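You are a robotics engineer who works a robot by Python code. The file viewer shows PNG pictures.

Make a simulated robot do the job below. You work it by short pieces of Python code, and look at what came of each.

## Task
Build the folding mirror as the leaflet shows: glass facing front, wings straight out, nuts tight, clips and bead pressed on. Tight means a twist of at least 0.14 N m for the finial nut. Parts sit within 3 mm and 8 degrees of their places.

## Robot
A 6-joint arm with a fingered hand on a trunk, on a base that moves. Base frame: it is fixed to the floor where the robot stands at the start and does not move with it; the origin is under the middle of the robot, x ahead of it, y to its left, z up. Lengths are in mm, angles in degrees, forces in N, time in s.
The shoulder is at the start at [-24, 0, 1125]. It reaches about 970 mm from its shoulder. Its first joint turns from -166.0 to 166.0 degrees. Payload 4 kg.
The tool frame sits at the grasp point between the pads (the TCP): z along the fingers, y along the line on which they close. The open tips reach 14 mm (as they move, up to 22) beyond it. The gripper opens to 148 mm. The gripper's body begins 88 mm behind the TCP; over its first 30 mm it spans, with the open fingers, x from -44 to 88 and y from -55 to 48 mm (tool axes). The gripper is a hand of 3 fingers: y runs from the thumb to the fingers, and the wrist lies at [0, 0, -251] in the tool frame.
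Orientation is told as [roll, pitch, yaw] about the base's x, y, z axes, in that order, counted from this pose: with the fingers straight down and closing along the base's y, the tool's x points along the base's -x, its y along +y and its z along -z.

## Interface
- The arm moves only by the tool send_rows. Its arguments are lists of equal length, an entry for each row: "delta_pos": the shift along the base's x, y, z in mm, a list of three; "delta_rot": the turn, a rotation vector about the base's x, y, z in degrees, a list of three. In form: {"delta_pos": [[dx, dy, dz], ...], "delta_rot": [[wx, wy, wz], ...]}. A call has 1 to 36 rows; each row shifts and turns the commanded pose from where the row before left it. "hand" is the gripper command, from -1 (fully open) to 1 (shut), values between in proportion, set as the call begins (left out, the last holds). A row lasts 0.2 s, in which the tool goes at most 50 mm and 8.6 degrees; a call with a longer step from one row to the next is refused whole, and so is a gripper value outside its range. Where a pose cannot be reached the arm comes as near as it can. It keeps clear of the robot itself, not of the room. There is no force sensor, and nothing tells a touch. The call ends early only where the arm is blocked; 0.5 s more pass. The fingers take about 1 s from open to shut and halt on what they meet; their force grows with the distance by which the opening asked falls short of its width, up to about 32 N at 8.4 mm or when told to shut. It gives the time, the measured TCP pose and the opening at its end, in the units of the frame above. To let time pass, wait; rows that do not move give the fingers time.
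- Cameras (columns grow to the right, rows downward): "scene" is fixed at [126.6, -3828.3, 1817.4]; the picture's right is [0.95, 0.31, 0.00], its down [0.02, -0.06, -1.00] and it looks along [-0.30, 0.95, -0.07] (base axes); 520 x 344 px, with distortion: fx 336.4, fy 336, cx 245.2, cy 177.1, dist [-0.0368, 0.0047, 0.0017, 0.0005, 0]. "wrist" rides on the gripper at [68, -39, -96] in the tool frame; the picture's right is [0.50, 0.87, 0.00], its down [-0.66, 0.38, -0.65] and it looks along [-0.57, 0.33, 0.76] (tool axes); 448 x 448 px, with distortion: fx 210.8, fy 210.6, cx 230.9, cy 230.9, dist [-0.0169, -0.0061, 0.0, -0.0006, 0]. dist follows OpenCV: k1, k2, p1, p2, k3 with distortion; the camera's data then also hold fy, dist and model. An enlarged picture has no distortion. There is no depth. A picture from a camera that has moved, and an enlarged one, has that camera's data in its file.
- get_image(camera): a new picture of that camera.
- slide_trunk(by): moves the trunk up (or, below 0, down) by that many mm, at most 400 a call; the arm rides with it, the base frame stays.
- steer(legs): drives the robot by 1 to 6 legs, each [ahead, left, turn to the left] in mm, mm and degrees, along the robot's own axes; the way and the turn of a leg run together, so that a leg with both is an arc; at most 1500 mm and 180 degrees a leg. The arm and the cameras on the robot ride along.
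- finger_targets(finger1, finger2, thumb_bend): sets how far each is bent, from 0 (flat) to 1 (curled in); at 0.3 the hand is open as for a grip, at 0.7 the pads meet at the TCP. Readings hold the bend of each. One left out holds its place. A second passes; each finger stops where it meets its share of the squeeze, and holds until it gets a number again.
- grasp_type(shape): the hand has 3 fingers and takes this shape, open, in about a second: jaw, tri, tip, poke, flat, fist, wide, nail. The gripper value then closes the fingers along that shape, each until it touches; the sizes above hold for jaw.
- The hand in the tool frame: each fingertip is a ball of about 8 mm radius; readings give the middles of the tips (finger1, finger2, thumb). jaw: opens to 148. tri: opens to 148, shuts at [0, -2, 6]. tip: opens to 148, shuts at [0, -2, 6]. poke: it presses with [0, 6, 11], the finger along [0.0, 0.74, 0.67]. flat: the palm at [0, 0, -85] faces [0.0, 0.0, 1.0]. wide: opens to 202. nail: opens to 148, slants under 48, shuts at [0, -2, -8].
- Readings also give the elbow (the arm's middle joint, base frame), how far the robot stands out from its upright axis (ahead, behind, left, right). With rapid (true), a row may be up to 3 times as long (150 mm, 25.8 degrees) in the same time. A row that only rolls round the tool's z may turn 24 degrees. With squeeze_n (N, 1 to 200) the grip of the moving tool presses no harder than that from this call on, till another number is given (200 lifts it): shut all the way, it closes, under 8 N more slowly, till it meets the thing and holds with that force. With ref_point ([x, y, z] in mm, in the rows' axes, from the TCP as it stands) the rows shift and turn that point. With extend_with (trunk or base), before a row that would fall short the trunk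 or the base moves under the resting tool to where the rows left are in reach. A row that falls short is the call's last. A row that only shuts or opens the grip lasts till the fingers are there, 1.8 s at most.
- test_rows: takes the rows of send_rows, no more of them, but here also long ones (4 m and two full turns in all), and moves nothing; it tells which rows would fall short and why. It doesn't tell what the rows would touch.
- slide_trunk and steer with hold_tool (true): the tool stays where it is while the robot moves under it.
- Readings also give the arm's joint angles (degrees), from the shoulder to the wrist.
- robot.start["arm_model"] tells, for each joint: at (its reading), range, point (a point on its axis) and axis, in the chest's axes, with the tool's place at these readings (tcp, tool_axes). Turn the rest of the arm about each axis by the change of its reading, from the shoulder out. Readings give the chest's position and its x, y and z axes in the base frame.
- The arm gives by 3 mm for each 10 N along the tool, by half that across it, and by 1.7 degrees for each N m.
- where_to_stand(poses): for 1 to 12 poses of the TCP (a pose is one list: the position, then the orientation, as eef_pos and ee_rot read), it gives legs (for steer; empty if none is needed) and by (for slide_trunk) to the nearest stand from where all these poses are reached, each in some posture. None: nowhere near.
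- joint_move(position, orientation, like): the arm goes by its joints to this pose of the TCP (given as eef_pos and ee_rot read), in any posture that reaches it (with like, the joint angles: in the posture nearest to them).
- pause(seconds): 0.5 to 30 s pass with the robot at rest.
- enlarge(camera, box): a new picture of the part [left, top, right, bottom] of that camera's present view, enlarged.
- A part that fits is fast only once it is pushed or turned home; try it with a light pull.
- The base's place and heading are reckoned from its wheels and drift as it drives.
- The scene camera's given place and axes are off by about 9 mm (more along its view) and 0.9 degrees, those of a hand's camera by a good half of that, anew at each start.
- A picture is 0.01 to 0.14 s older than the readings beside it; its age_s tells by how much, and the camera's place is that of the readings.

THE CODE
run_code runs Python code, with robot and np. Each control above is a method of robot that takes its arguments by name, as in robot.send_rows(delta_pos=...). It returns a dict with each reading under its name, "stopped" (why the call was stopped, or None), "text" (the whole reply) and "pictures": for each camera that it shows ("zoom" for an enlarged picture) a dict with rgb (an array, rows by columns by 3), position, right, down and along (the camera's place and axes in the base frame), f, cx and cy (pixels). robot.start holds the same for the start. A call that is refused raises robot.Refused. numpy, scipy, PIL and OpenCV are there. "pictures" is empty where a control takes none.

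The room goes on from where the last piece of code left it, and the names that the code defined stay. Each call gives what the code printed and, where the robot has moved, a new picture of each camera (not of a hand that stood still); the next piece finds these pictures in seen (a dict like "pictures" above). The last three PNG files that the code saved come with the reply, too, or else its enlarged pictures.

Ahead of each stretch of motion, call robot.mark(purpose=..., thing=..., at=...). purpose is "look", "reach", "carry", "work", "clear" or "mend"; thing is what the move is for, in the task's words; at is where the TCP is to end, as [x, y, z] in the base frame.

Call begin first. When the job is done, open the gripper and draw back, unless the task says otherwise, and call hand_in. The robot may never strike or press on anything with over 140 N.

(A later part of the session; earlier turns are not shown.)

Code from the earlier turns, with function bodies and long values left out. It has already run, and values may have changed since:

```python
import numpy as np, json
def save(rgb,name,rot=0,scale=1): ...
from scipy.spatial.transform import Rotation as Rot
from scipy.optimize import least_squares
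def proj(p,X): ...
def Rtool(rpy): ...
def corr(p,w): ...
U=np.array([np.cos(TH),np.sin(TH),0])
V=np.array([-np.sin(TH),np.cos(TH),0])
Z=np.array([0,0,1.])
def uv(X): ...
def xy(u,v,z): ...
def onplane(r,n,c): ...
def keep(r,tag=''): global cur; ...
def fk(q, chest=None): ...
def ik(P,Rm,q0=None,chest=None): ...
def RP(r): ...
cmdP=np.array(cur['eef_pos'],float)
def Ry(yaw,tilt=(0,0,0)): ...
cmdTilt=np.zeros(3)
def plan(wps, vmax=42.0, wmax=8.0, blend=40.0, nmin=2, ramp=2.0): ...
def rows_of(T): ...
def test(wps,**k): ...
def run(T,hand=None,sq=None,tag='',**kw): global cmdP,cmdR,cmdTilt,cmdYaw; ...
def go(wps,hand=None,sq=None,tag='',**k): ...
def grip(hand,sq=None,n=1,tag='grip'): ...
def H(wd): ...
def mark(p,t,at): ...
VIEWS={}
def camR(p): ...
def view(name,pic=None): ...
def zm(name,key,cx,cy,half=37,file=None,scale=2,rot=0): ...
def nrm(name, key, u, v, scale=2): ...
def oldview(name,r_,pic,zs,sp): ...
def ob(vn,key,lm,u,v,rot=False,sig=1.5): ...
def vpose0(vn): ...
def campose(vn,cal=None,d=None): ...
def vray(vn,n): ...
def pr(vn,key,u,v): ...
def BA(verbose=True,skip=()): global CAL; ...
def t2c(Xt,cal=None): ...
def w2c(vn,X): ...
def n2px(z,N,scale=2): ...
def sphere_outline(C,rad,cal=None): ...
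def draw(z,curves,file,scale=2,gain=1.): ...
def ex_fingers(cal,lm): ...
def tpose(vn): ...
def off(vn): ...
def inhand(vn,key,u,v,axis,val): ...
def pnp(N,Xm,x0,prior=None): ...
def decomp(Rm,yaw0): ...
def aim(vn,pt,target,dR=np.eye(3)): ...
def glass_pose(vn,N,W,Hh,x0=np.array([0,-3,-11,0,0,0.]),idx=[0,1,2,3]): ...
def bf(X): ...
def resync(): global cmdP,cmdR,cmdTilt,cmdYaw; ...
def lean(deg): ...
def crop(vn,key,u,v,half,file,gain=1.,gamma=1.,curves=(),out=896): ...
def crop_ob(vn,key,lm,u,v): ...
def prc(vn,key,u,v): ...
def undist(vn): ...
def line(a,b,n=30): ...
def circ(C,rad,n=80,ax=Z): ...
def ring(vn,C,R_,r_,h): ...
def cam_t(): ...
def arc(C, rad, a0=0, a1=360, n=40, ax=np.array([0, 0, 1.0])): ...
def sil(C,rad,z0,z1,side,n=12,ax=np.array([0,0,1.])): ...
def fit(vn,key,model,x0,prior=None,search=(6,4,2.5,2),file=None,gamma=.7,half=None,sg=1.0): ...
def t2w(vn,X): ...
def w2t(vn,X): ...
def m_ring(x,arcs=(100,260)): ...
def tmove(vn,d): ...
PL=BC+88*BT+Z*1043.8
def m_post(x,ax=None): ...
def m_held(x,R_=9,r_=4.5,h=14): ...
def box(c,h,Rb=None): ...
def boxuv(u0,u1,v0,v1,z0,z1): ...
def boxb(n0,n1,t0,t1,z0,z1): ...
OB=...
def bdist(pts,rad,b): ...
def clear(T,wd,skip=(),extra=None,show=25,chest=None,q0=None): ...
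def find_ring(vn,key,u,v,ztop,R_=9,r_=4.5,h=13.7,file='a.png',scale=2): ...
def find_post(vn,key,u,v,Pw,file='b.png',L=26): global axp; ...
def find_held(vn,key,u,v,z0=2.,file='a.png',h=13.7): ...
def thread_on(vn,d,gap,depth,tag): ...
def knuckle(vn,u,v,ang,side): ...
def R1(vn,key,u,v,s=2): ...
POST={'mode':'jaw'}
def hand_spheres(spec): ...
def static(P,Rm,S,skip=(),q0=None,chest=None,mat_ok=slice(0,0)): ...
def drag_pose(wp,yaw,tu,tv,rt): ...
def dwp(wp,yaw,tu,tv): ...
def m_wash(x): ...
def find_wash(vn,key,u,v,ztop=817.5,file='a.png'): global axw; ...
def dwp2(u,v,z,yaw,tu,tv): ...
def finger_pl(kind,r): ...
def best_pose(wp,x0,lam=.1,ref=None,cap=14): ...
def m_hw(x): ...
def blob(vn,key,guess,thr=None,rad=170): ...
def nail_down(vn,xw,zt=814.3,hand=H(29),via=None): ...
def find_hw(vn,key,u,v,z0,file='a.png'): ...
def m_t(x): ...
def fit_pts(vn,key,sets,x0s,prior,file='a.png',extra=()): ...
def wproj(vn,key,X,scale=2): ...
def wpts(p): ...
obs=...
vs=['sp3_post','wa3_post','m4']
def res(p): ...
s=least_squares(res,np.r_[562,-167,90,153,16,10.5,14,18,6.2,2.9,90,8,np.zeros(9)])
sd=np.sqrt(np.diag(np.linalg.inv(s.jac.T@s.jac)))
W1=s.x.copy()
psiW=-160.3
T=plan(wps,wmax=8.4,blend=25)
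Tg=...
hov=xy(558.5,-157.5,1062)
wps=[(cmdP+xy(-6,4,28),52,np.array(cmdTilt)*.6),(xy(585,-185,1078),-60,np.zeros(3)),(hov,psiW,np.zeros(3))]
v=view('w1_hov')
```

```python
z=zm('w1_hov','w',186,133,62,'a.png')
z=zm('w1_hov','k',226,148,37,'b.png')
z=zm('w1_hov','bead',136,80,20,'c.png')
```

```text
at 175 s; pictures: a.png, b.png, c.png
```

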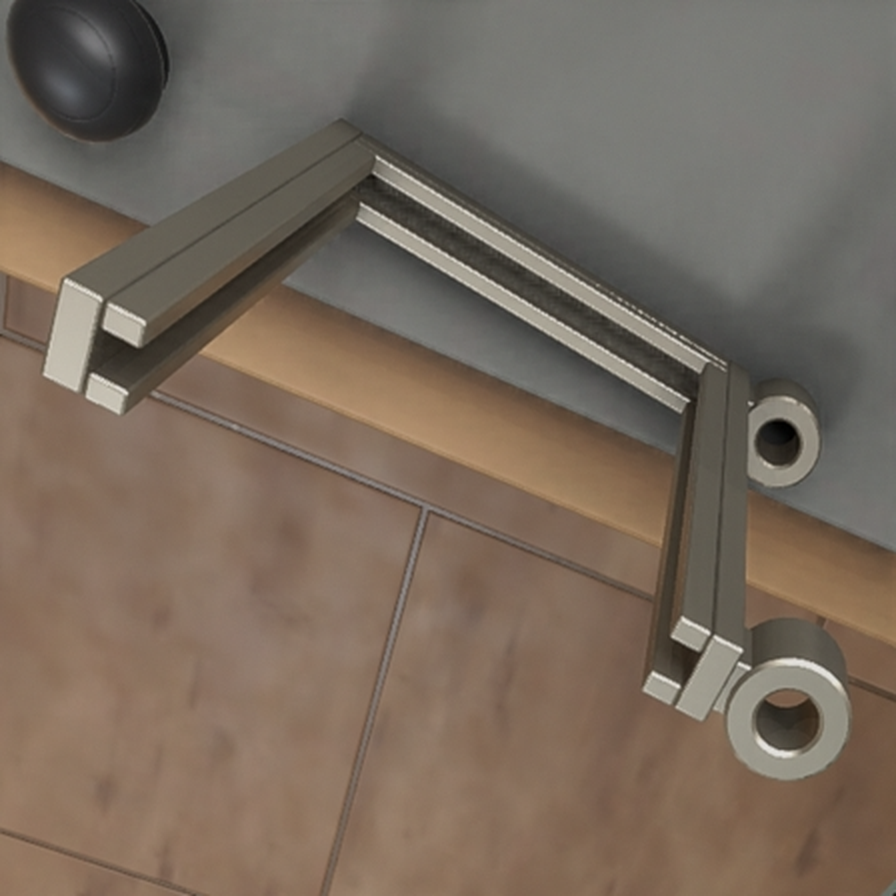

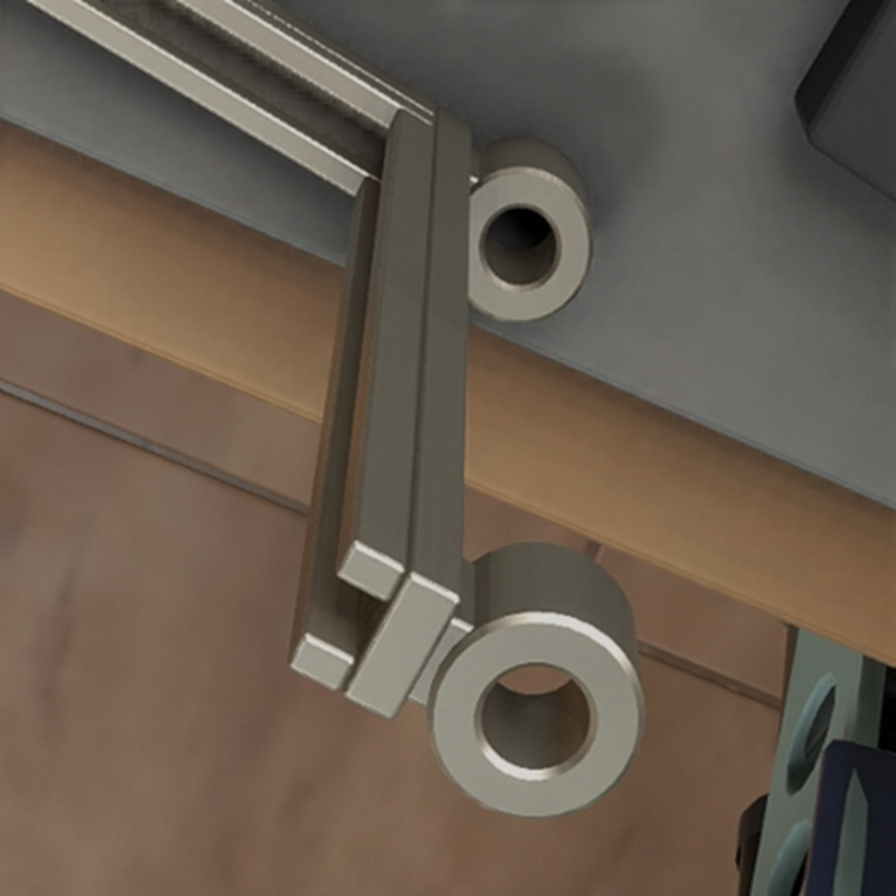

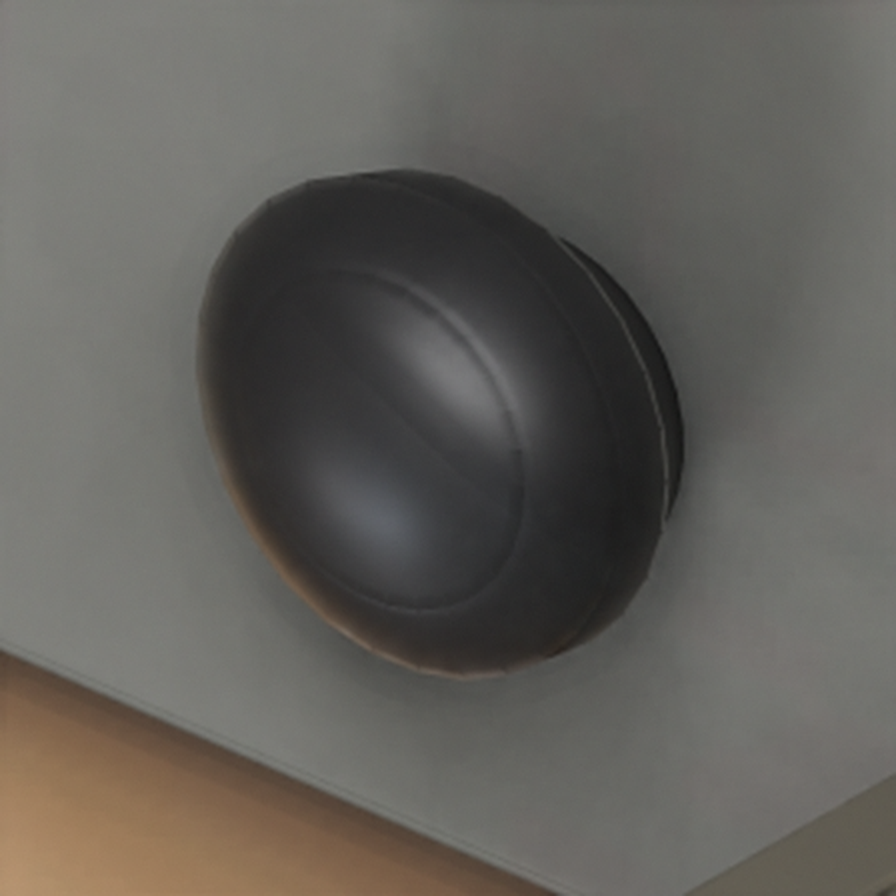

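```python
def wpts(p):
    u,v,a,Hh,kh,w0,w1,w2,th,sl,Wd,rail,Hk=p[:13]
    O=xy(u,v,814);e=np.cos(np.radians(a))*U+np.sin(np.radians(a))*V;n=np.cross(e,Z)
    P=lambda s,m,z:O+s*e+m*n+z*Z
    Wb=Wd+w2-w0
    return dict(top=P(0,0,Hk),bot=P(0,0,kh),lipP=P(w2,th,Hh),lipM=P(w2,-th,Hh),lipPi=P(w2,sl,Hh),lipMi=P(w2,-sl,Hh),webP=P(w0,th,Hh),webM=P(w0,-th,Hh),w1P=P(w1,th,Hh),w1M=P(w1,-th,Hh),oP=P(Wd,th,rail),oM=P(Wd,-th,rail),
      olP=P(Wd,th,Hh),olM=P(Wd,-th,Hh),obP=P(Wb,th,Hh),obM=P(Wb,-th,Hh),ob0P=P(Wb,th,0),ob0M=P(Wb,-th,0))
obs=obs[:4]+[('w1_hov','k',dict(top=(536,721),bot=(521,247),lipP=(354,540),lipPi=(336,574),lipMi=(303,632),lipM=(288,665),webP=(461,599),webM=(391,718),w1P=(408,571),w1M=(342,691))),
 ('w1_hov','w',dict(olP=(147,319),olM=(124,415),obP=(64,277),obM=(42,377),oP=(376,155),oM=(357,219),ob0P=(343,119)))]
vs=['sp3_post','wa3_post','m4','w1_hov']
def res(p):
    M=wpts(p);r=[]
    for vn,key,d in obs:
        i=vs.index(vn)
        for k,px in d.items(): r+=list((wproj(vn,key,M[k]-p[13+3*i:16+3*i])[0]-px)/(3 if key=='w2' else 2))
    return np.r_[r,p[13:]/.7,(p[11]-8)/2,(p[4]-16)/5]
s=least_squares(res,np.r_[W1[:12],150,np.zeros(12)])
print(s.x,s.cost);sd=np.sqrt(np.diag(np.linalg.inv(s.jac.T@s.jac)));print(sd)
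W1=s.x.copy()
M=wpts(W1);top=M['top']-W1[22:25];print('top in tool',w2t('w1_hov',top),'bot',w2t('w1_hov',M['bot']-W1[22:25]))
x=find_ring('w1_hov','k',536,721,top[2],h=16,file='a.png')
x=find_ring('w1_hov','k',521,247,814+W1[4],h=16,file='b.png')
```

```text
[ 558.19 -161.97   82.93  150.6    16.04   10.43   15.08   19.99    5.9     2.7    90.53   12.85  150.81    0.63   -0.02   -0.25   -0.71   -0.39   -0.08
   -0.31   -0.68   -0.59    0.38    1.08    0.3 ] 22.279550178055743
[0.37 0.47 0.07 0.61 1.07 0.13 0.14 0.13 0.04 0.07 0.31 0.96 0.64 0.4  0.44 0.56 0.4  0.45 0.55 0.38 0.46 0.52 0.39 0.53 0.58]
top in tool [-2.09  4.86 97.37] bot [ -2.13   4.79 232.15]
ring [ -6.74   7.67 108.92   9.     5.35  18.71] rms 0.35 world [ 552.4  -164.97  952.96]
ring [ -1.88   4.29 231.87   9.     4.18  14.98] rms 0.44 world [ 557.67 -162.29  830.01]
at 175 s; pictures: a.png, b.png
```

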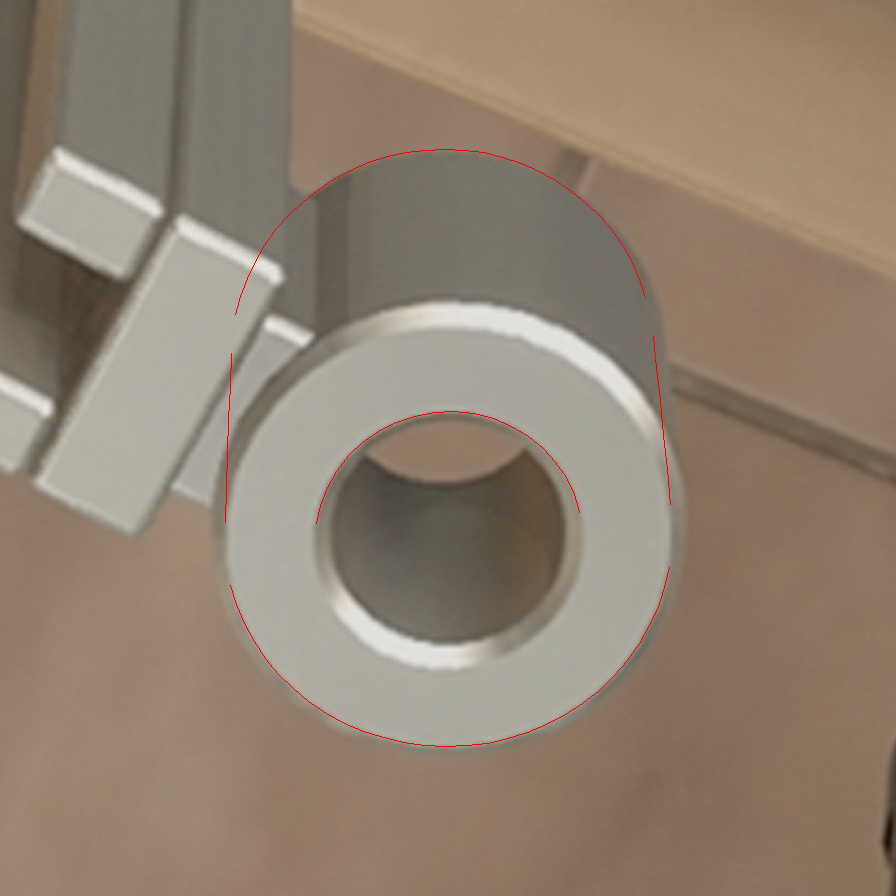

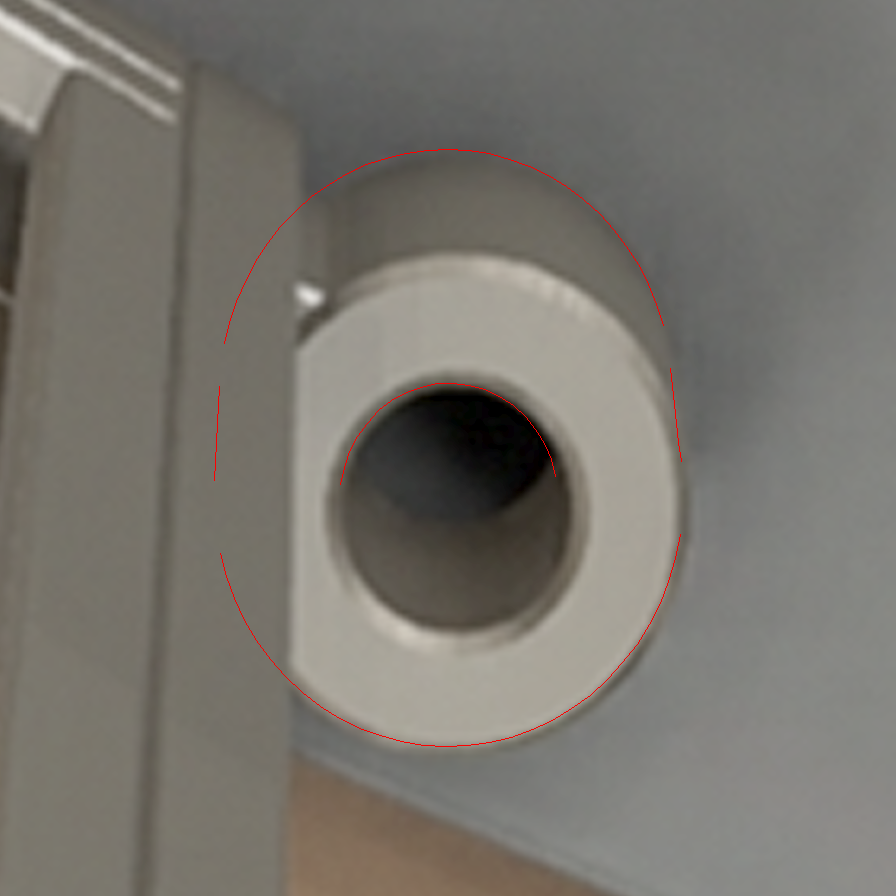

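```python
p=tmove('w1_hov',[-2.1,2.9,99.4])
mid=np.r_[p[:2],p[2]+45]
test([(mid,-160.1),(p,-160.1)],vmax=22)
mark('reach','wing frame',p)
go([(mid,-160.1),(p,-160.1)],hand=H(50),vmax=22,ramp=2.5,tag='w1_down')
v=view('w1_down');v['sp']=(1.5,.2)
z=zm('w1_down','k',226,215,50,'a.png');print(cur['fingertips'],cur['bend'])
```

```text
7 rows: every row is in reach
fingertips at the last pose, as now bent (base frame): [[651.0, 95.0, 956.0], [517.0, 47.0, 955.0], [542.0, 187.0, 955.0]]
w1_down t 177.2 pos [569.6, 109.6, 963.4] uv [ 557.27 -160.94  963.4 ] rot [0.0, 0.0, -160.2] w 52.5 j [-55.9, 10.9, 0.0, 130.4, -11.0, 35.0, 162.2] stop None
   err(meas-cmd) uv [ 1.2  -0.77  0.8 ] rot [ 0.   0.  -0.1] chest [488.5, -261.1, 1129.4]
[[29.1, 17.1, 6.2], [-28.6, 17.4, 6.2], [-0.2, -36.2, 6.3]] [0.56, 0.56, 0.55]
at 177 s; pictures: scene, wrist, a.png
```

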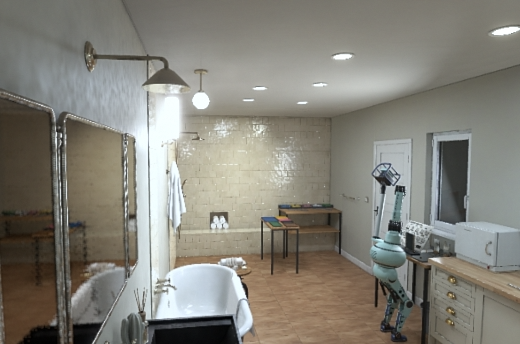

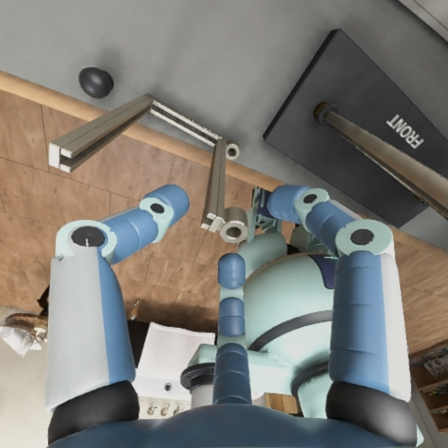

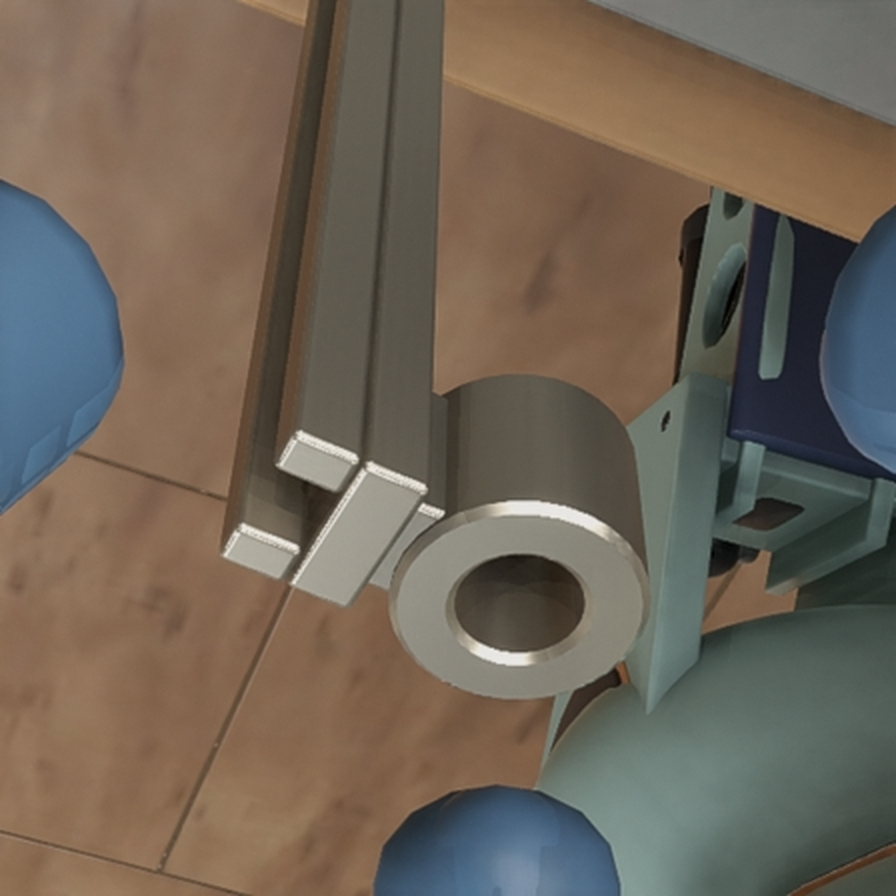

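```python
WG=dict(H=150.7,kh=16.,w0=10.4,w1=15.1,w2=20.,th=5.9,sl=2.7,Wd=90.5,rail=13.)
def wing_pts():
    g=WG;Wb=g['Wd']+g['w2']-g['w0'];th=g['th'];P=lambda s,m,d:np.array([m,-s,d],float)   # tool-like axes: x=n(near side), -y=along, z=down from top
    Hh=g['H']
    return dict(top=P(0,0,0),bot=P(0,0,Hh-g['kh']),foot=P(0,0,Hh),lipP=P(g['w2'],th,0),lipM=P(g['w2'],-th,0),lipPi=P(g['w2'],g['sl'],0),lipMi=P(g['w2'],-g['sl'],0),webP=P(g['w0'],th,0),webM=P(g['w0'],-th,0),w1P=P(g['w1'],th,0),w1M=P(g['w1'],-th,0),
      oP=P(g['Wd'],th,Hh-g['rail']),oM=P(g['Wd'],-th,Hh-g['rail']),olP=P(g['Wd'],th,0),olM=P(g['Wd'],-th,0),obP=P(Wb,th,0),obM=P(Wb,-th,0),ob0P=P(Wb,th,Hh))
def wing_pose(vn,obs,x0=(0,2,-2,0,0,0),prior=None):
    M=wing_pts()
    def f(x):
        Rr=Rot.from_rotvec(np.radians(x[3:]));r=[]
        for key,d in obs.items():
            z=VIEWS[vn]['zs'][key]
            for k,px in d.items(): r+=list((n2px(z,t2c(x[:3]+Rr.apply(M[k])),2)[0]-px)/(1 if k in('top','bot') else 2.5))
        return np.r_[r,prior(x) if prior else []]
    s=least_squares(f,np.array(x0,float),loss='soft_l1');x=s.x;Rr=Rot.from_rotvec(np.radians(x[3:]));sd=np.sqrt(np.diag(np.linalg.inv(s.jac.T@s.jac)))
    print('wing in tool',x,'sd',sd,'cost',round(s.cost,1),'foot',x[:3]+Rr.apply(M['foot']));return x
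z=zm('w1_down','b',226,150,25,'a.png');z=zm('w1_down','o',102,130,60,'b.png')
```

```text
at 177 s; pictures: a.png, b.png
```

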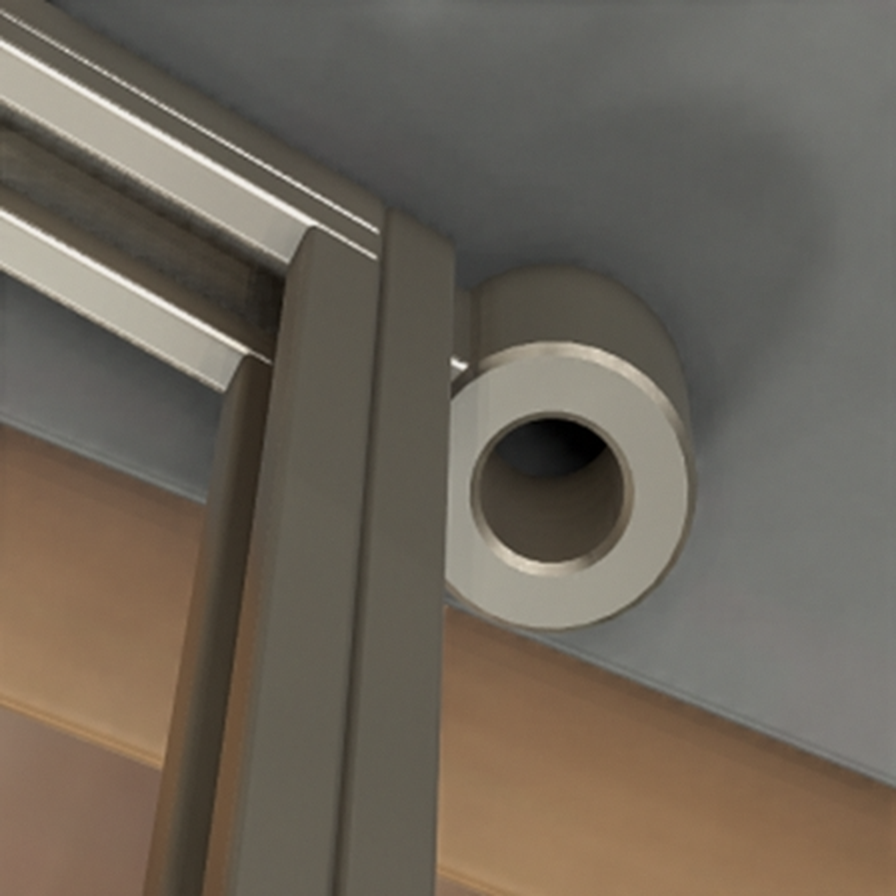

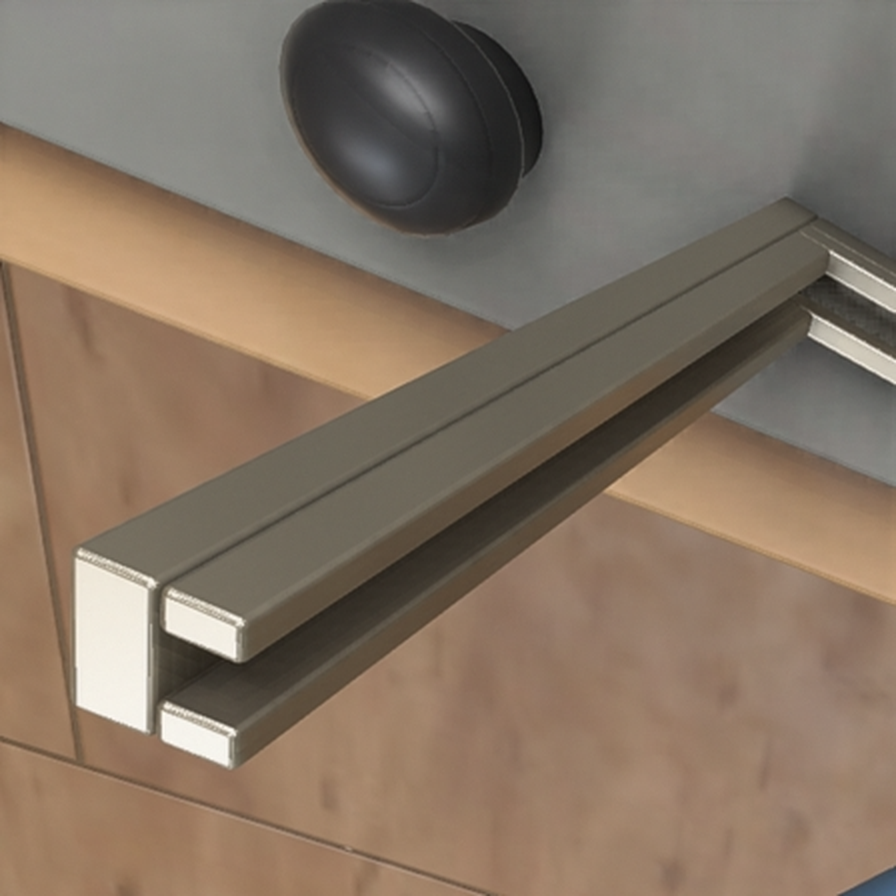

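```python
o_={'k':dict(top=(519,609),lipP=(298,430),lipPi=(276,467),lipMi=(243,522),lipM=(221,556),webP=(428,486),webM=(348,607)),
    'b':dict(bot=(552,493)),'o':dict(olP=(246,617),olM=(233,770),obP=(75,547),obM=(75,706),oP=(830,249),oM=(810,314),ob0P=(783,197))}
xw=wing_pose('w1_down',o_)
print('world top',uv(t2w('w1_down',xw[:3])))
```

```text
wing in tool [ 1.42  1.65 -1.62  0.09  0.01 -0.08] sd [0.13 0.07 0.12 0.04 0.05 0.1 ] cost 17.5 foot [  1.44   1.42 149.08]
world top [ 557.3  -162.66  964.3 ]
at 177 s; pictures: none, as the robot has not moved
```

```python
p=tmove('w1_down',[1.2,0,0])
go([(p,None)],tag='w1_centre')
keep(robot.finger_targets(finger1=.74,finger2=.74,thumb_bend=.74),'w1_grip');print(cur['fingertips'],cur['bend'],cur['text'][:600])
v=view('w1_grip');v['sp']=(1.5,.2)
z=zm('w1_grip','k',226,215,50,'a.png');z=zm('w1_grip','b',226,150,25,'b.png');z=zm('w1_grip','o',102,130,60,'c.png')
```

```text
w1_centre t 177.9 pos [570.2, 110.9, 962.3] uv [ 558.4  -160.05  962.3 ] rot [-0.1, 0.0, -160.2] w 49.0 j [-55.7, 11.0, 0.0, 130.1, -11.0, 35.1, 161.8] stop None
   err(meas-cmd) uv [ 1.13  0.27 -0.3 ] rot [ 0.09  0.03 -0.1 ] chest [488.5, -261.0, 1129.4]
w1_grip t 179.2 pos [570.0, 110.7, 962.2] uv [ 558.13 -160.14  962.2 ] rot [-0.1, 0.0, -160.2] w 0.0 j [-55.7, 11.0, 0.0, 130.1, -11.0, 35.1, 161.9] stop None
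[[8.9, 4.6, 5.4], [-8.8, 5.0, 4.6], [-0.3, 5.2, 1.1]] [0.69, 0.69, 0.71] t: 179.2
eef_pos: [570.0, 110.7, 962.2]
ee_rot: [-0.1, 0.0, -160.2]
gripper_width: 0.0
shape: fingers
bend: [0.69, 0.69, 0.71]
fingertips: [[8.9, 4.6, 5.4], [-8.8, 5.0, 4.6], [-0.3, 5.2, 1.1]]
joint angles: [-55.7, 11.0, 0.0, 130.1, -11.0, 35.1, 161.9]
elbow: [568.5, -116.2, 1473.8]
trunk travel left (down, up): [-275.0, 42.0]
robot x, y, heading: [535.8, -235.2, 27.4]
stands out: [288.0, 278.0, 352.0, 260.0]
chest position: [488.5, -261.1, 1129.4]
chest axes: [[0.8812, 0.4539, -0.1322], [-0.4579, 0.889, 0.0], [0.1175, 0.0605, 0.9912]]
at 179 s; pictures: scene, wrist, a.png, b.png, c.png
```

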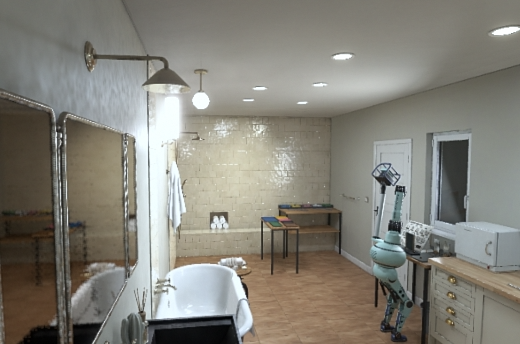

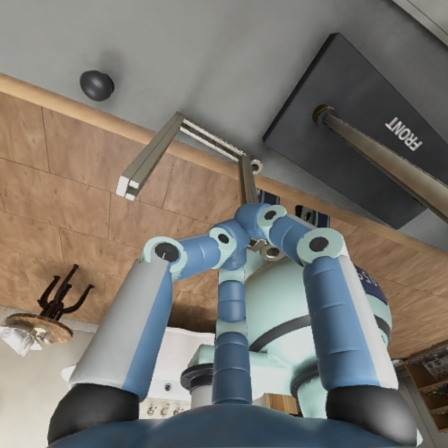

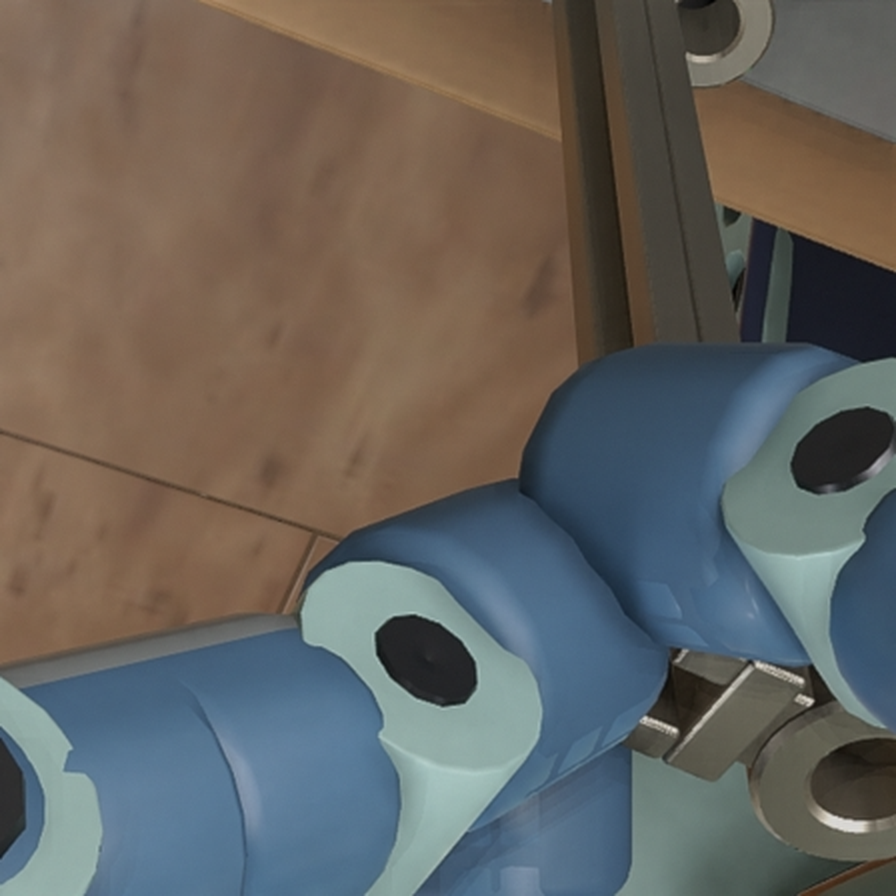

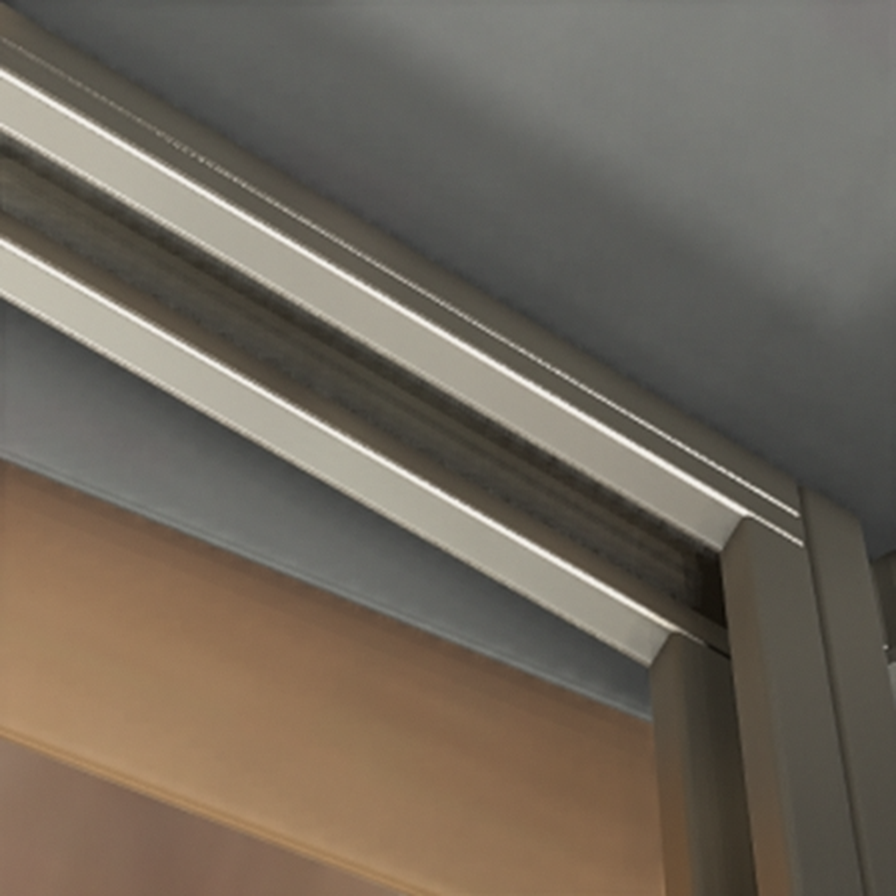

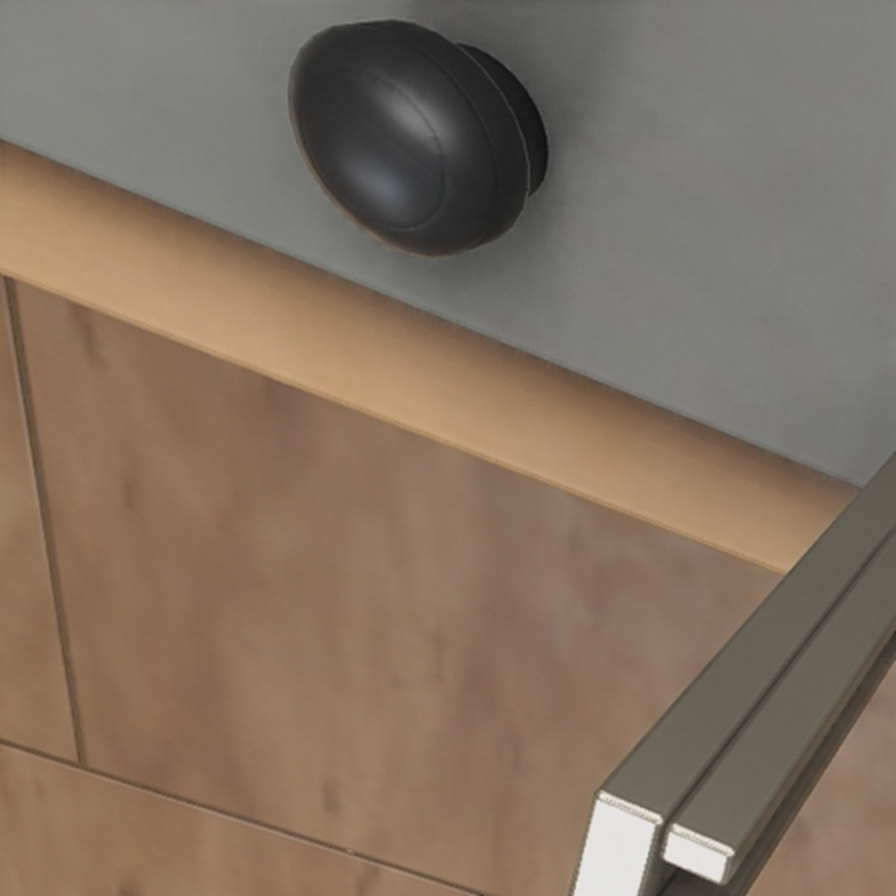

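```python
mark('mend','wing frame',cmdP)
grip(H(33),n=3,tag='w1_open');print(cur['fingertips'],cur['bend'],cur['shape'])
v=view('w1_re');v['sp']=(1.5,.2)
z=zm('w1_re','k',262,235,42,'a.png');z=zm('w1_re','b',250,162,25,'b.png');z=zm('w1_re','o',150,155,55,'c.png')
```

```text
w1_open t 180.3 pos [570.1, 110.8, 962.2] uv [ 558.26 -160.1   962.2 ] rot [-0.1, 0.0, -160.2] w 33.7 j [-55.7, 11.0, 0.0, 130.1, -11.0, 35.1, 161.9] stop None
   err(meas-cmd) uv [ 1.    0.22 -0.4 ] rot [ 0.09  0.03 -0.1 ] chest [488.5, -261.1, 1129.4]
[[21.3, 12.0, 5.9], [-20.9, 12.5, 6.8], [0.1, -25.2, 6.4]] [0.61, 0.61, 0.61] jaw
at 180 s; pictures: scene, wrist, a.png, b.png, c.png
```

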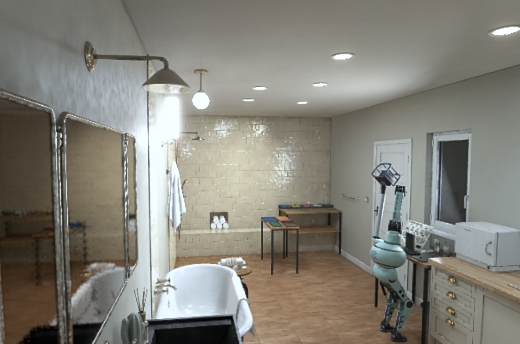

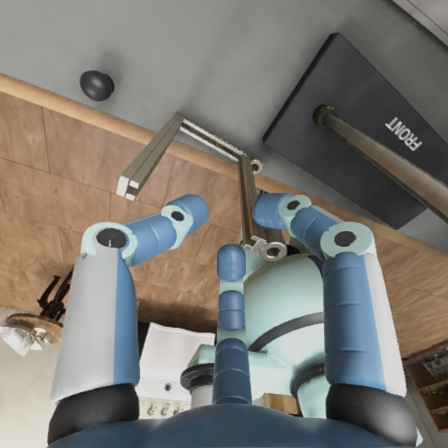

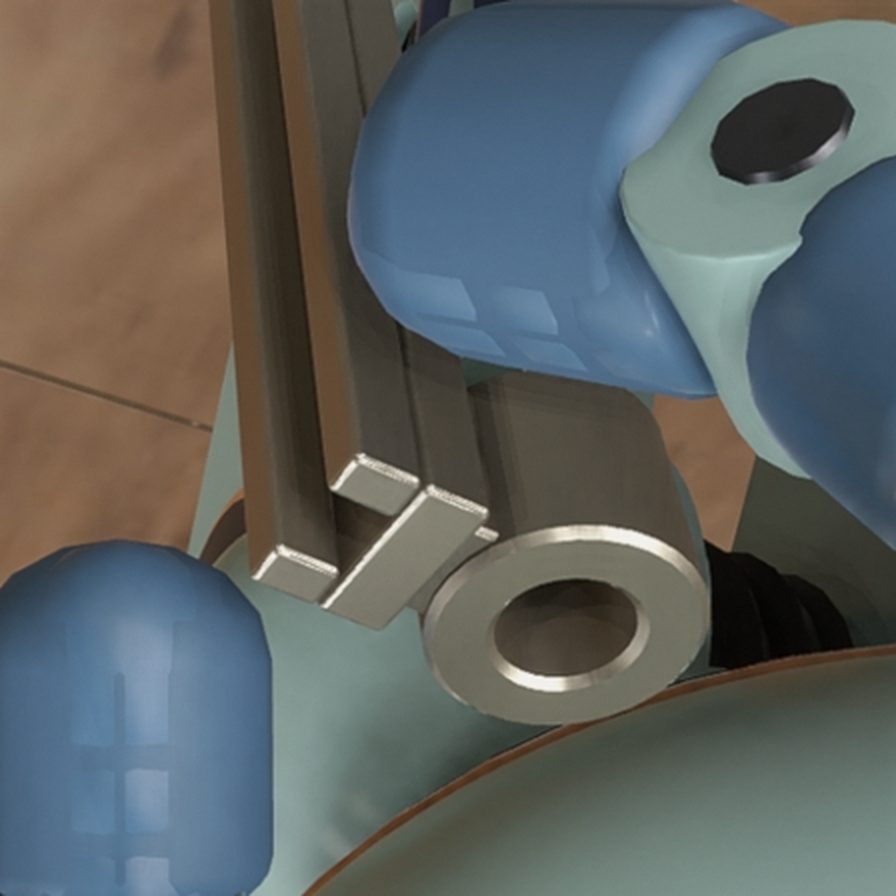

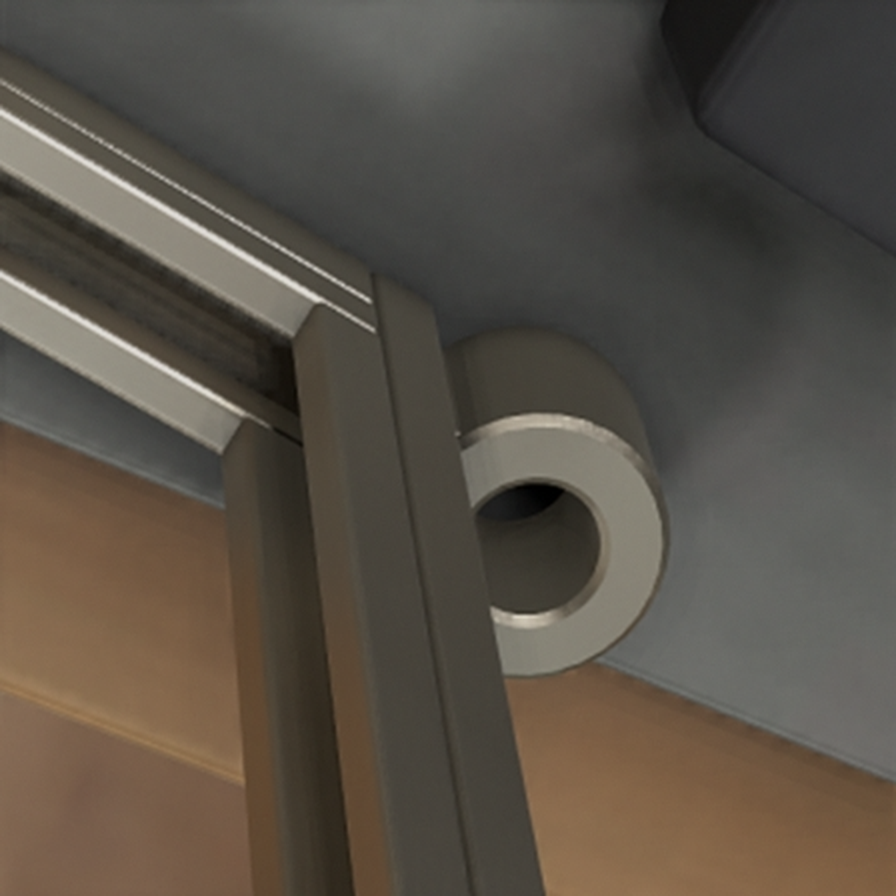

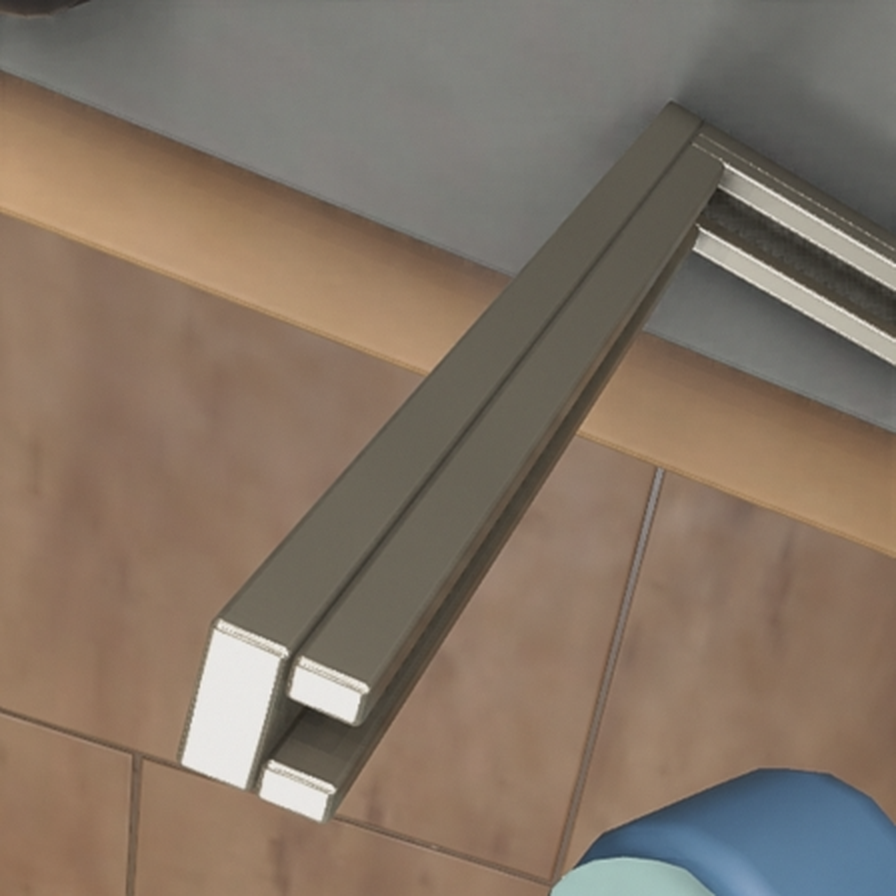

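```python
o_={'k':dict(top=(569,635),lipP=(357,453),lipPi=(330,487),lipMi=(278,543),lipM=(251,578),webP=(490,511),webM=(383,631)),
    'b':dict(bot=(531,552)),'o':dict(olP=(371,686),olM=(327,823),obP=(215,617),obM=(179,765),oP=(724,164),oM=(698,229),ob0P=(671,100))}
xw=wing_pose('w1_re',o_,x0=(0,32,-2,0,0,0))
print('world top',uv(t2w('w1_re',xw[:3])))
```

```text
wing in tool [-0.58 33.27 -1.67  0.01 -0.07  0.58] sd [0.1  0.07 0.12 0.04 0.04 0.09] cost 15.4 foot [ -0.76  33.26 149.03]
world top [ 553.67 -193.03  963.79]
at 180 s; pictures: none, as the robot has not moved
```

```python
p=tmove('w1_re',[-.6,29.8,0.2])
mark('mend','wing frame',p)
go([(p,-160.3)],vmax=10,tag='w1_adv')
v=view('w1_adv');v['sp']=(1.5,.2)
z=zm('w1_adv','k',226,215,50,'a.png');print(cur['fingertips'])
```

```text
w1_adv t 181.6 pos [580.7, 82.8, 960.6] uv [ 555.   -189.86  960.6 ] rot [-0.1, 0.0, -160.2] w 34.4 j [-53.3, 7.9, 0.0, 134.9, -11.1, 33.2, 159.8] stop None
   err(meas-cmd) uv [ 2.07 -0.05 -1.79] rot [0.09 0.03 0.1 ] chest [488.5, -261.1, 1129.4]
[[21.3, 12.0, 5.9], [-20.9, 12.5, 6.8], [0.5, -24.6, 6.2]]
at 182 s; pictures: scene, wrist, a.png
```

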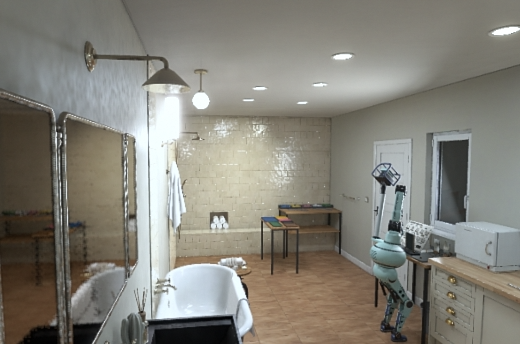

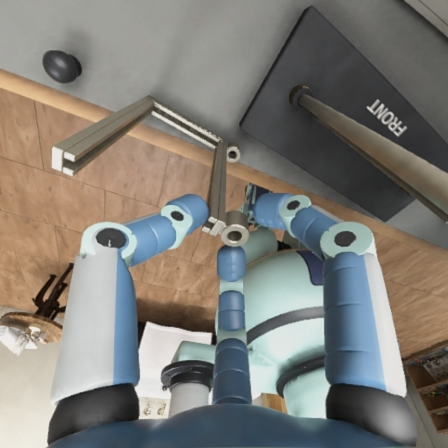

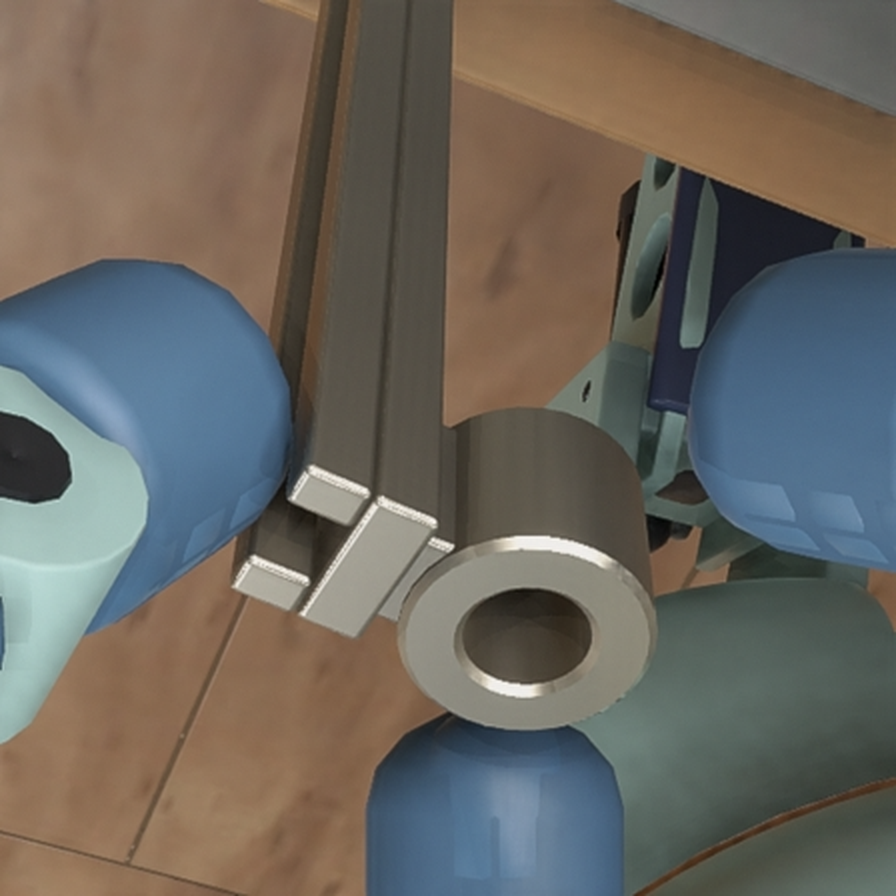

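```python
print([inhand('w1_adv','k',528,642,2,zz) for zz in (-2,-3,-3.5)])
keep(robot.finger_targets(finger1=.70,finger2=.70),'w1_grip');print(cur['fingertips'],cur['bend'])
v=view('w1_grip2');v['sp']=(1.5,.2)
z=zm('w1_grip2','k',226,215,50,'a.png');z=zm('w1_grip2','b',226,150,25,'b.png');z=zm('w1_grip2','o',102,130,60,'c.png')
```

```text
[array([-0.75,  3.43, -2.  ]), array([ 0.02,  2.95, -3.  ]), array([ 0.41,  2.72, -3.5 ])]
w1_grip t 182.9 pos [581.4, 81.9, 962.1] uv [ 555.21 -190.98  962.1 ] rot [0.0, 0.0, -160.2] w 20.6 j [-53.3, 7.7, 0.0, 134.9, -11.2, 33.4, 159.9] stop None
[[12.9, 7.2, 10.9], [-13.3, 5.6, 9.0], [-0.4, -27.7, 5.9]] [0.65, 0.65, 0.6]
at 183 s; pictures: scene, wrist, a.png, b.png, c.png
```

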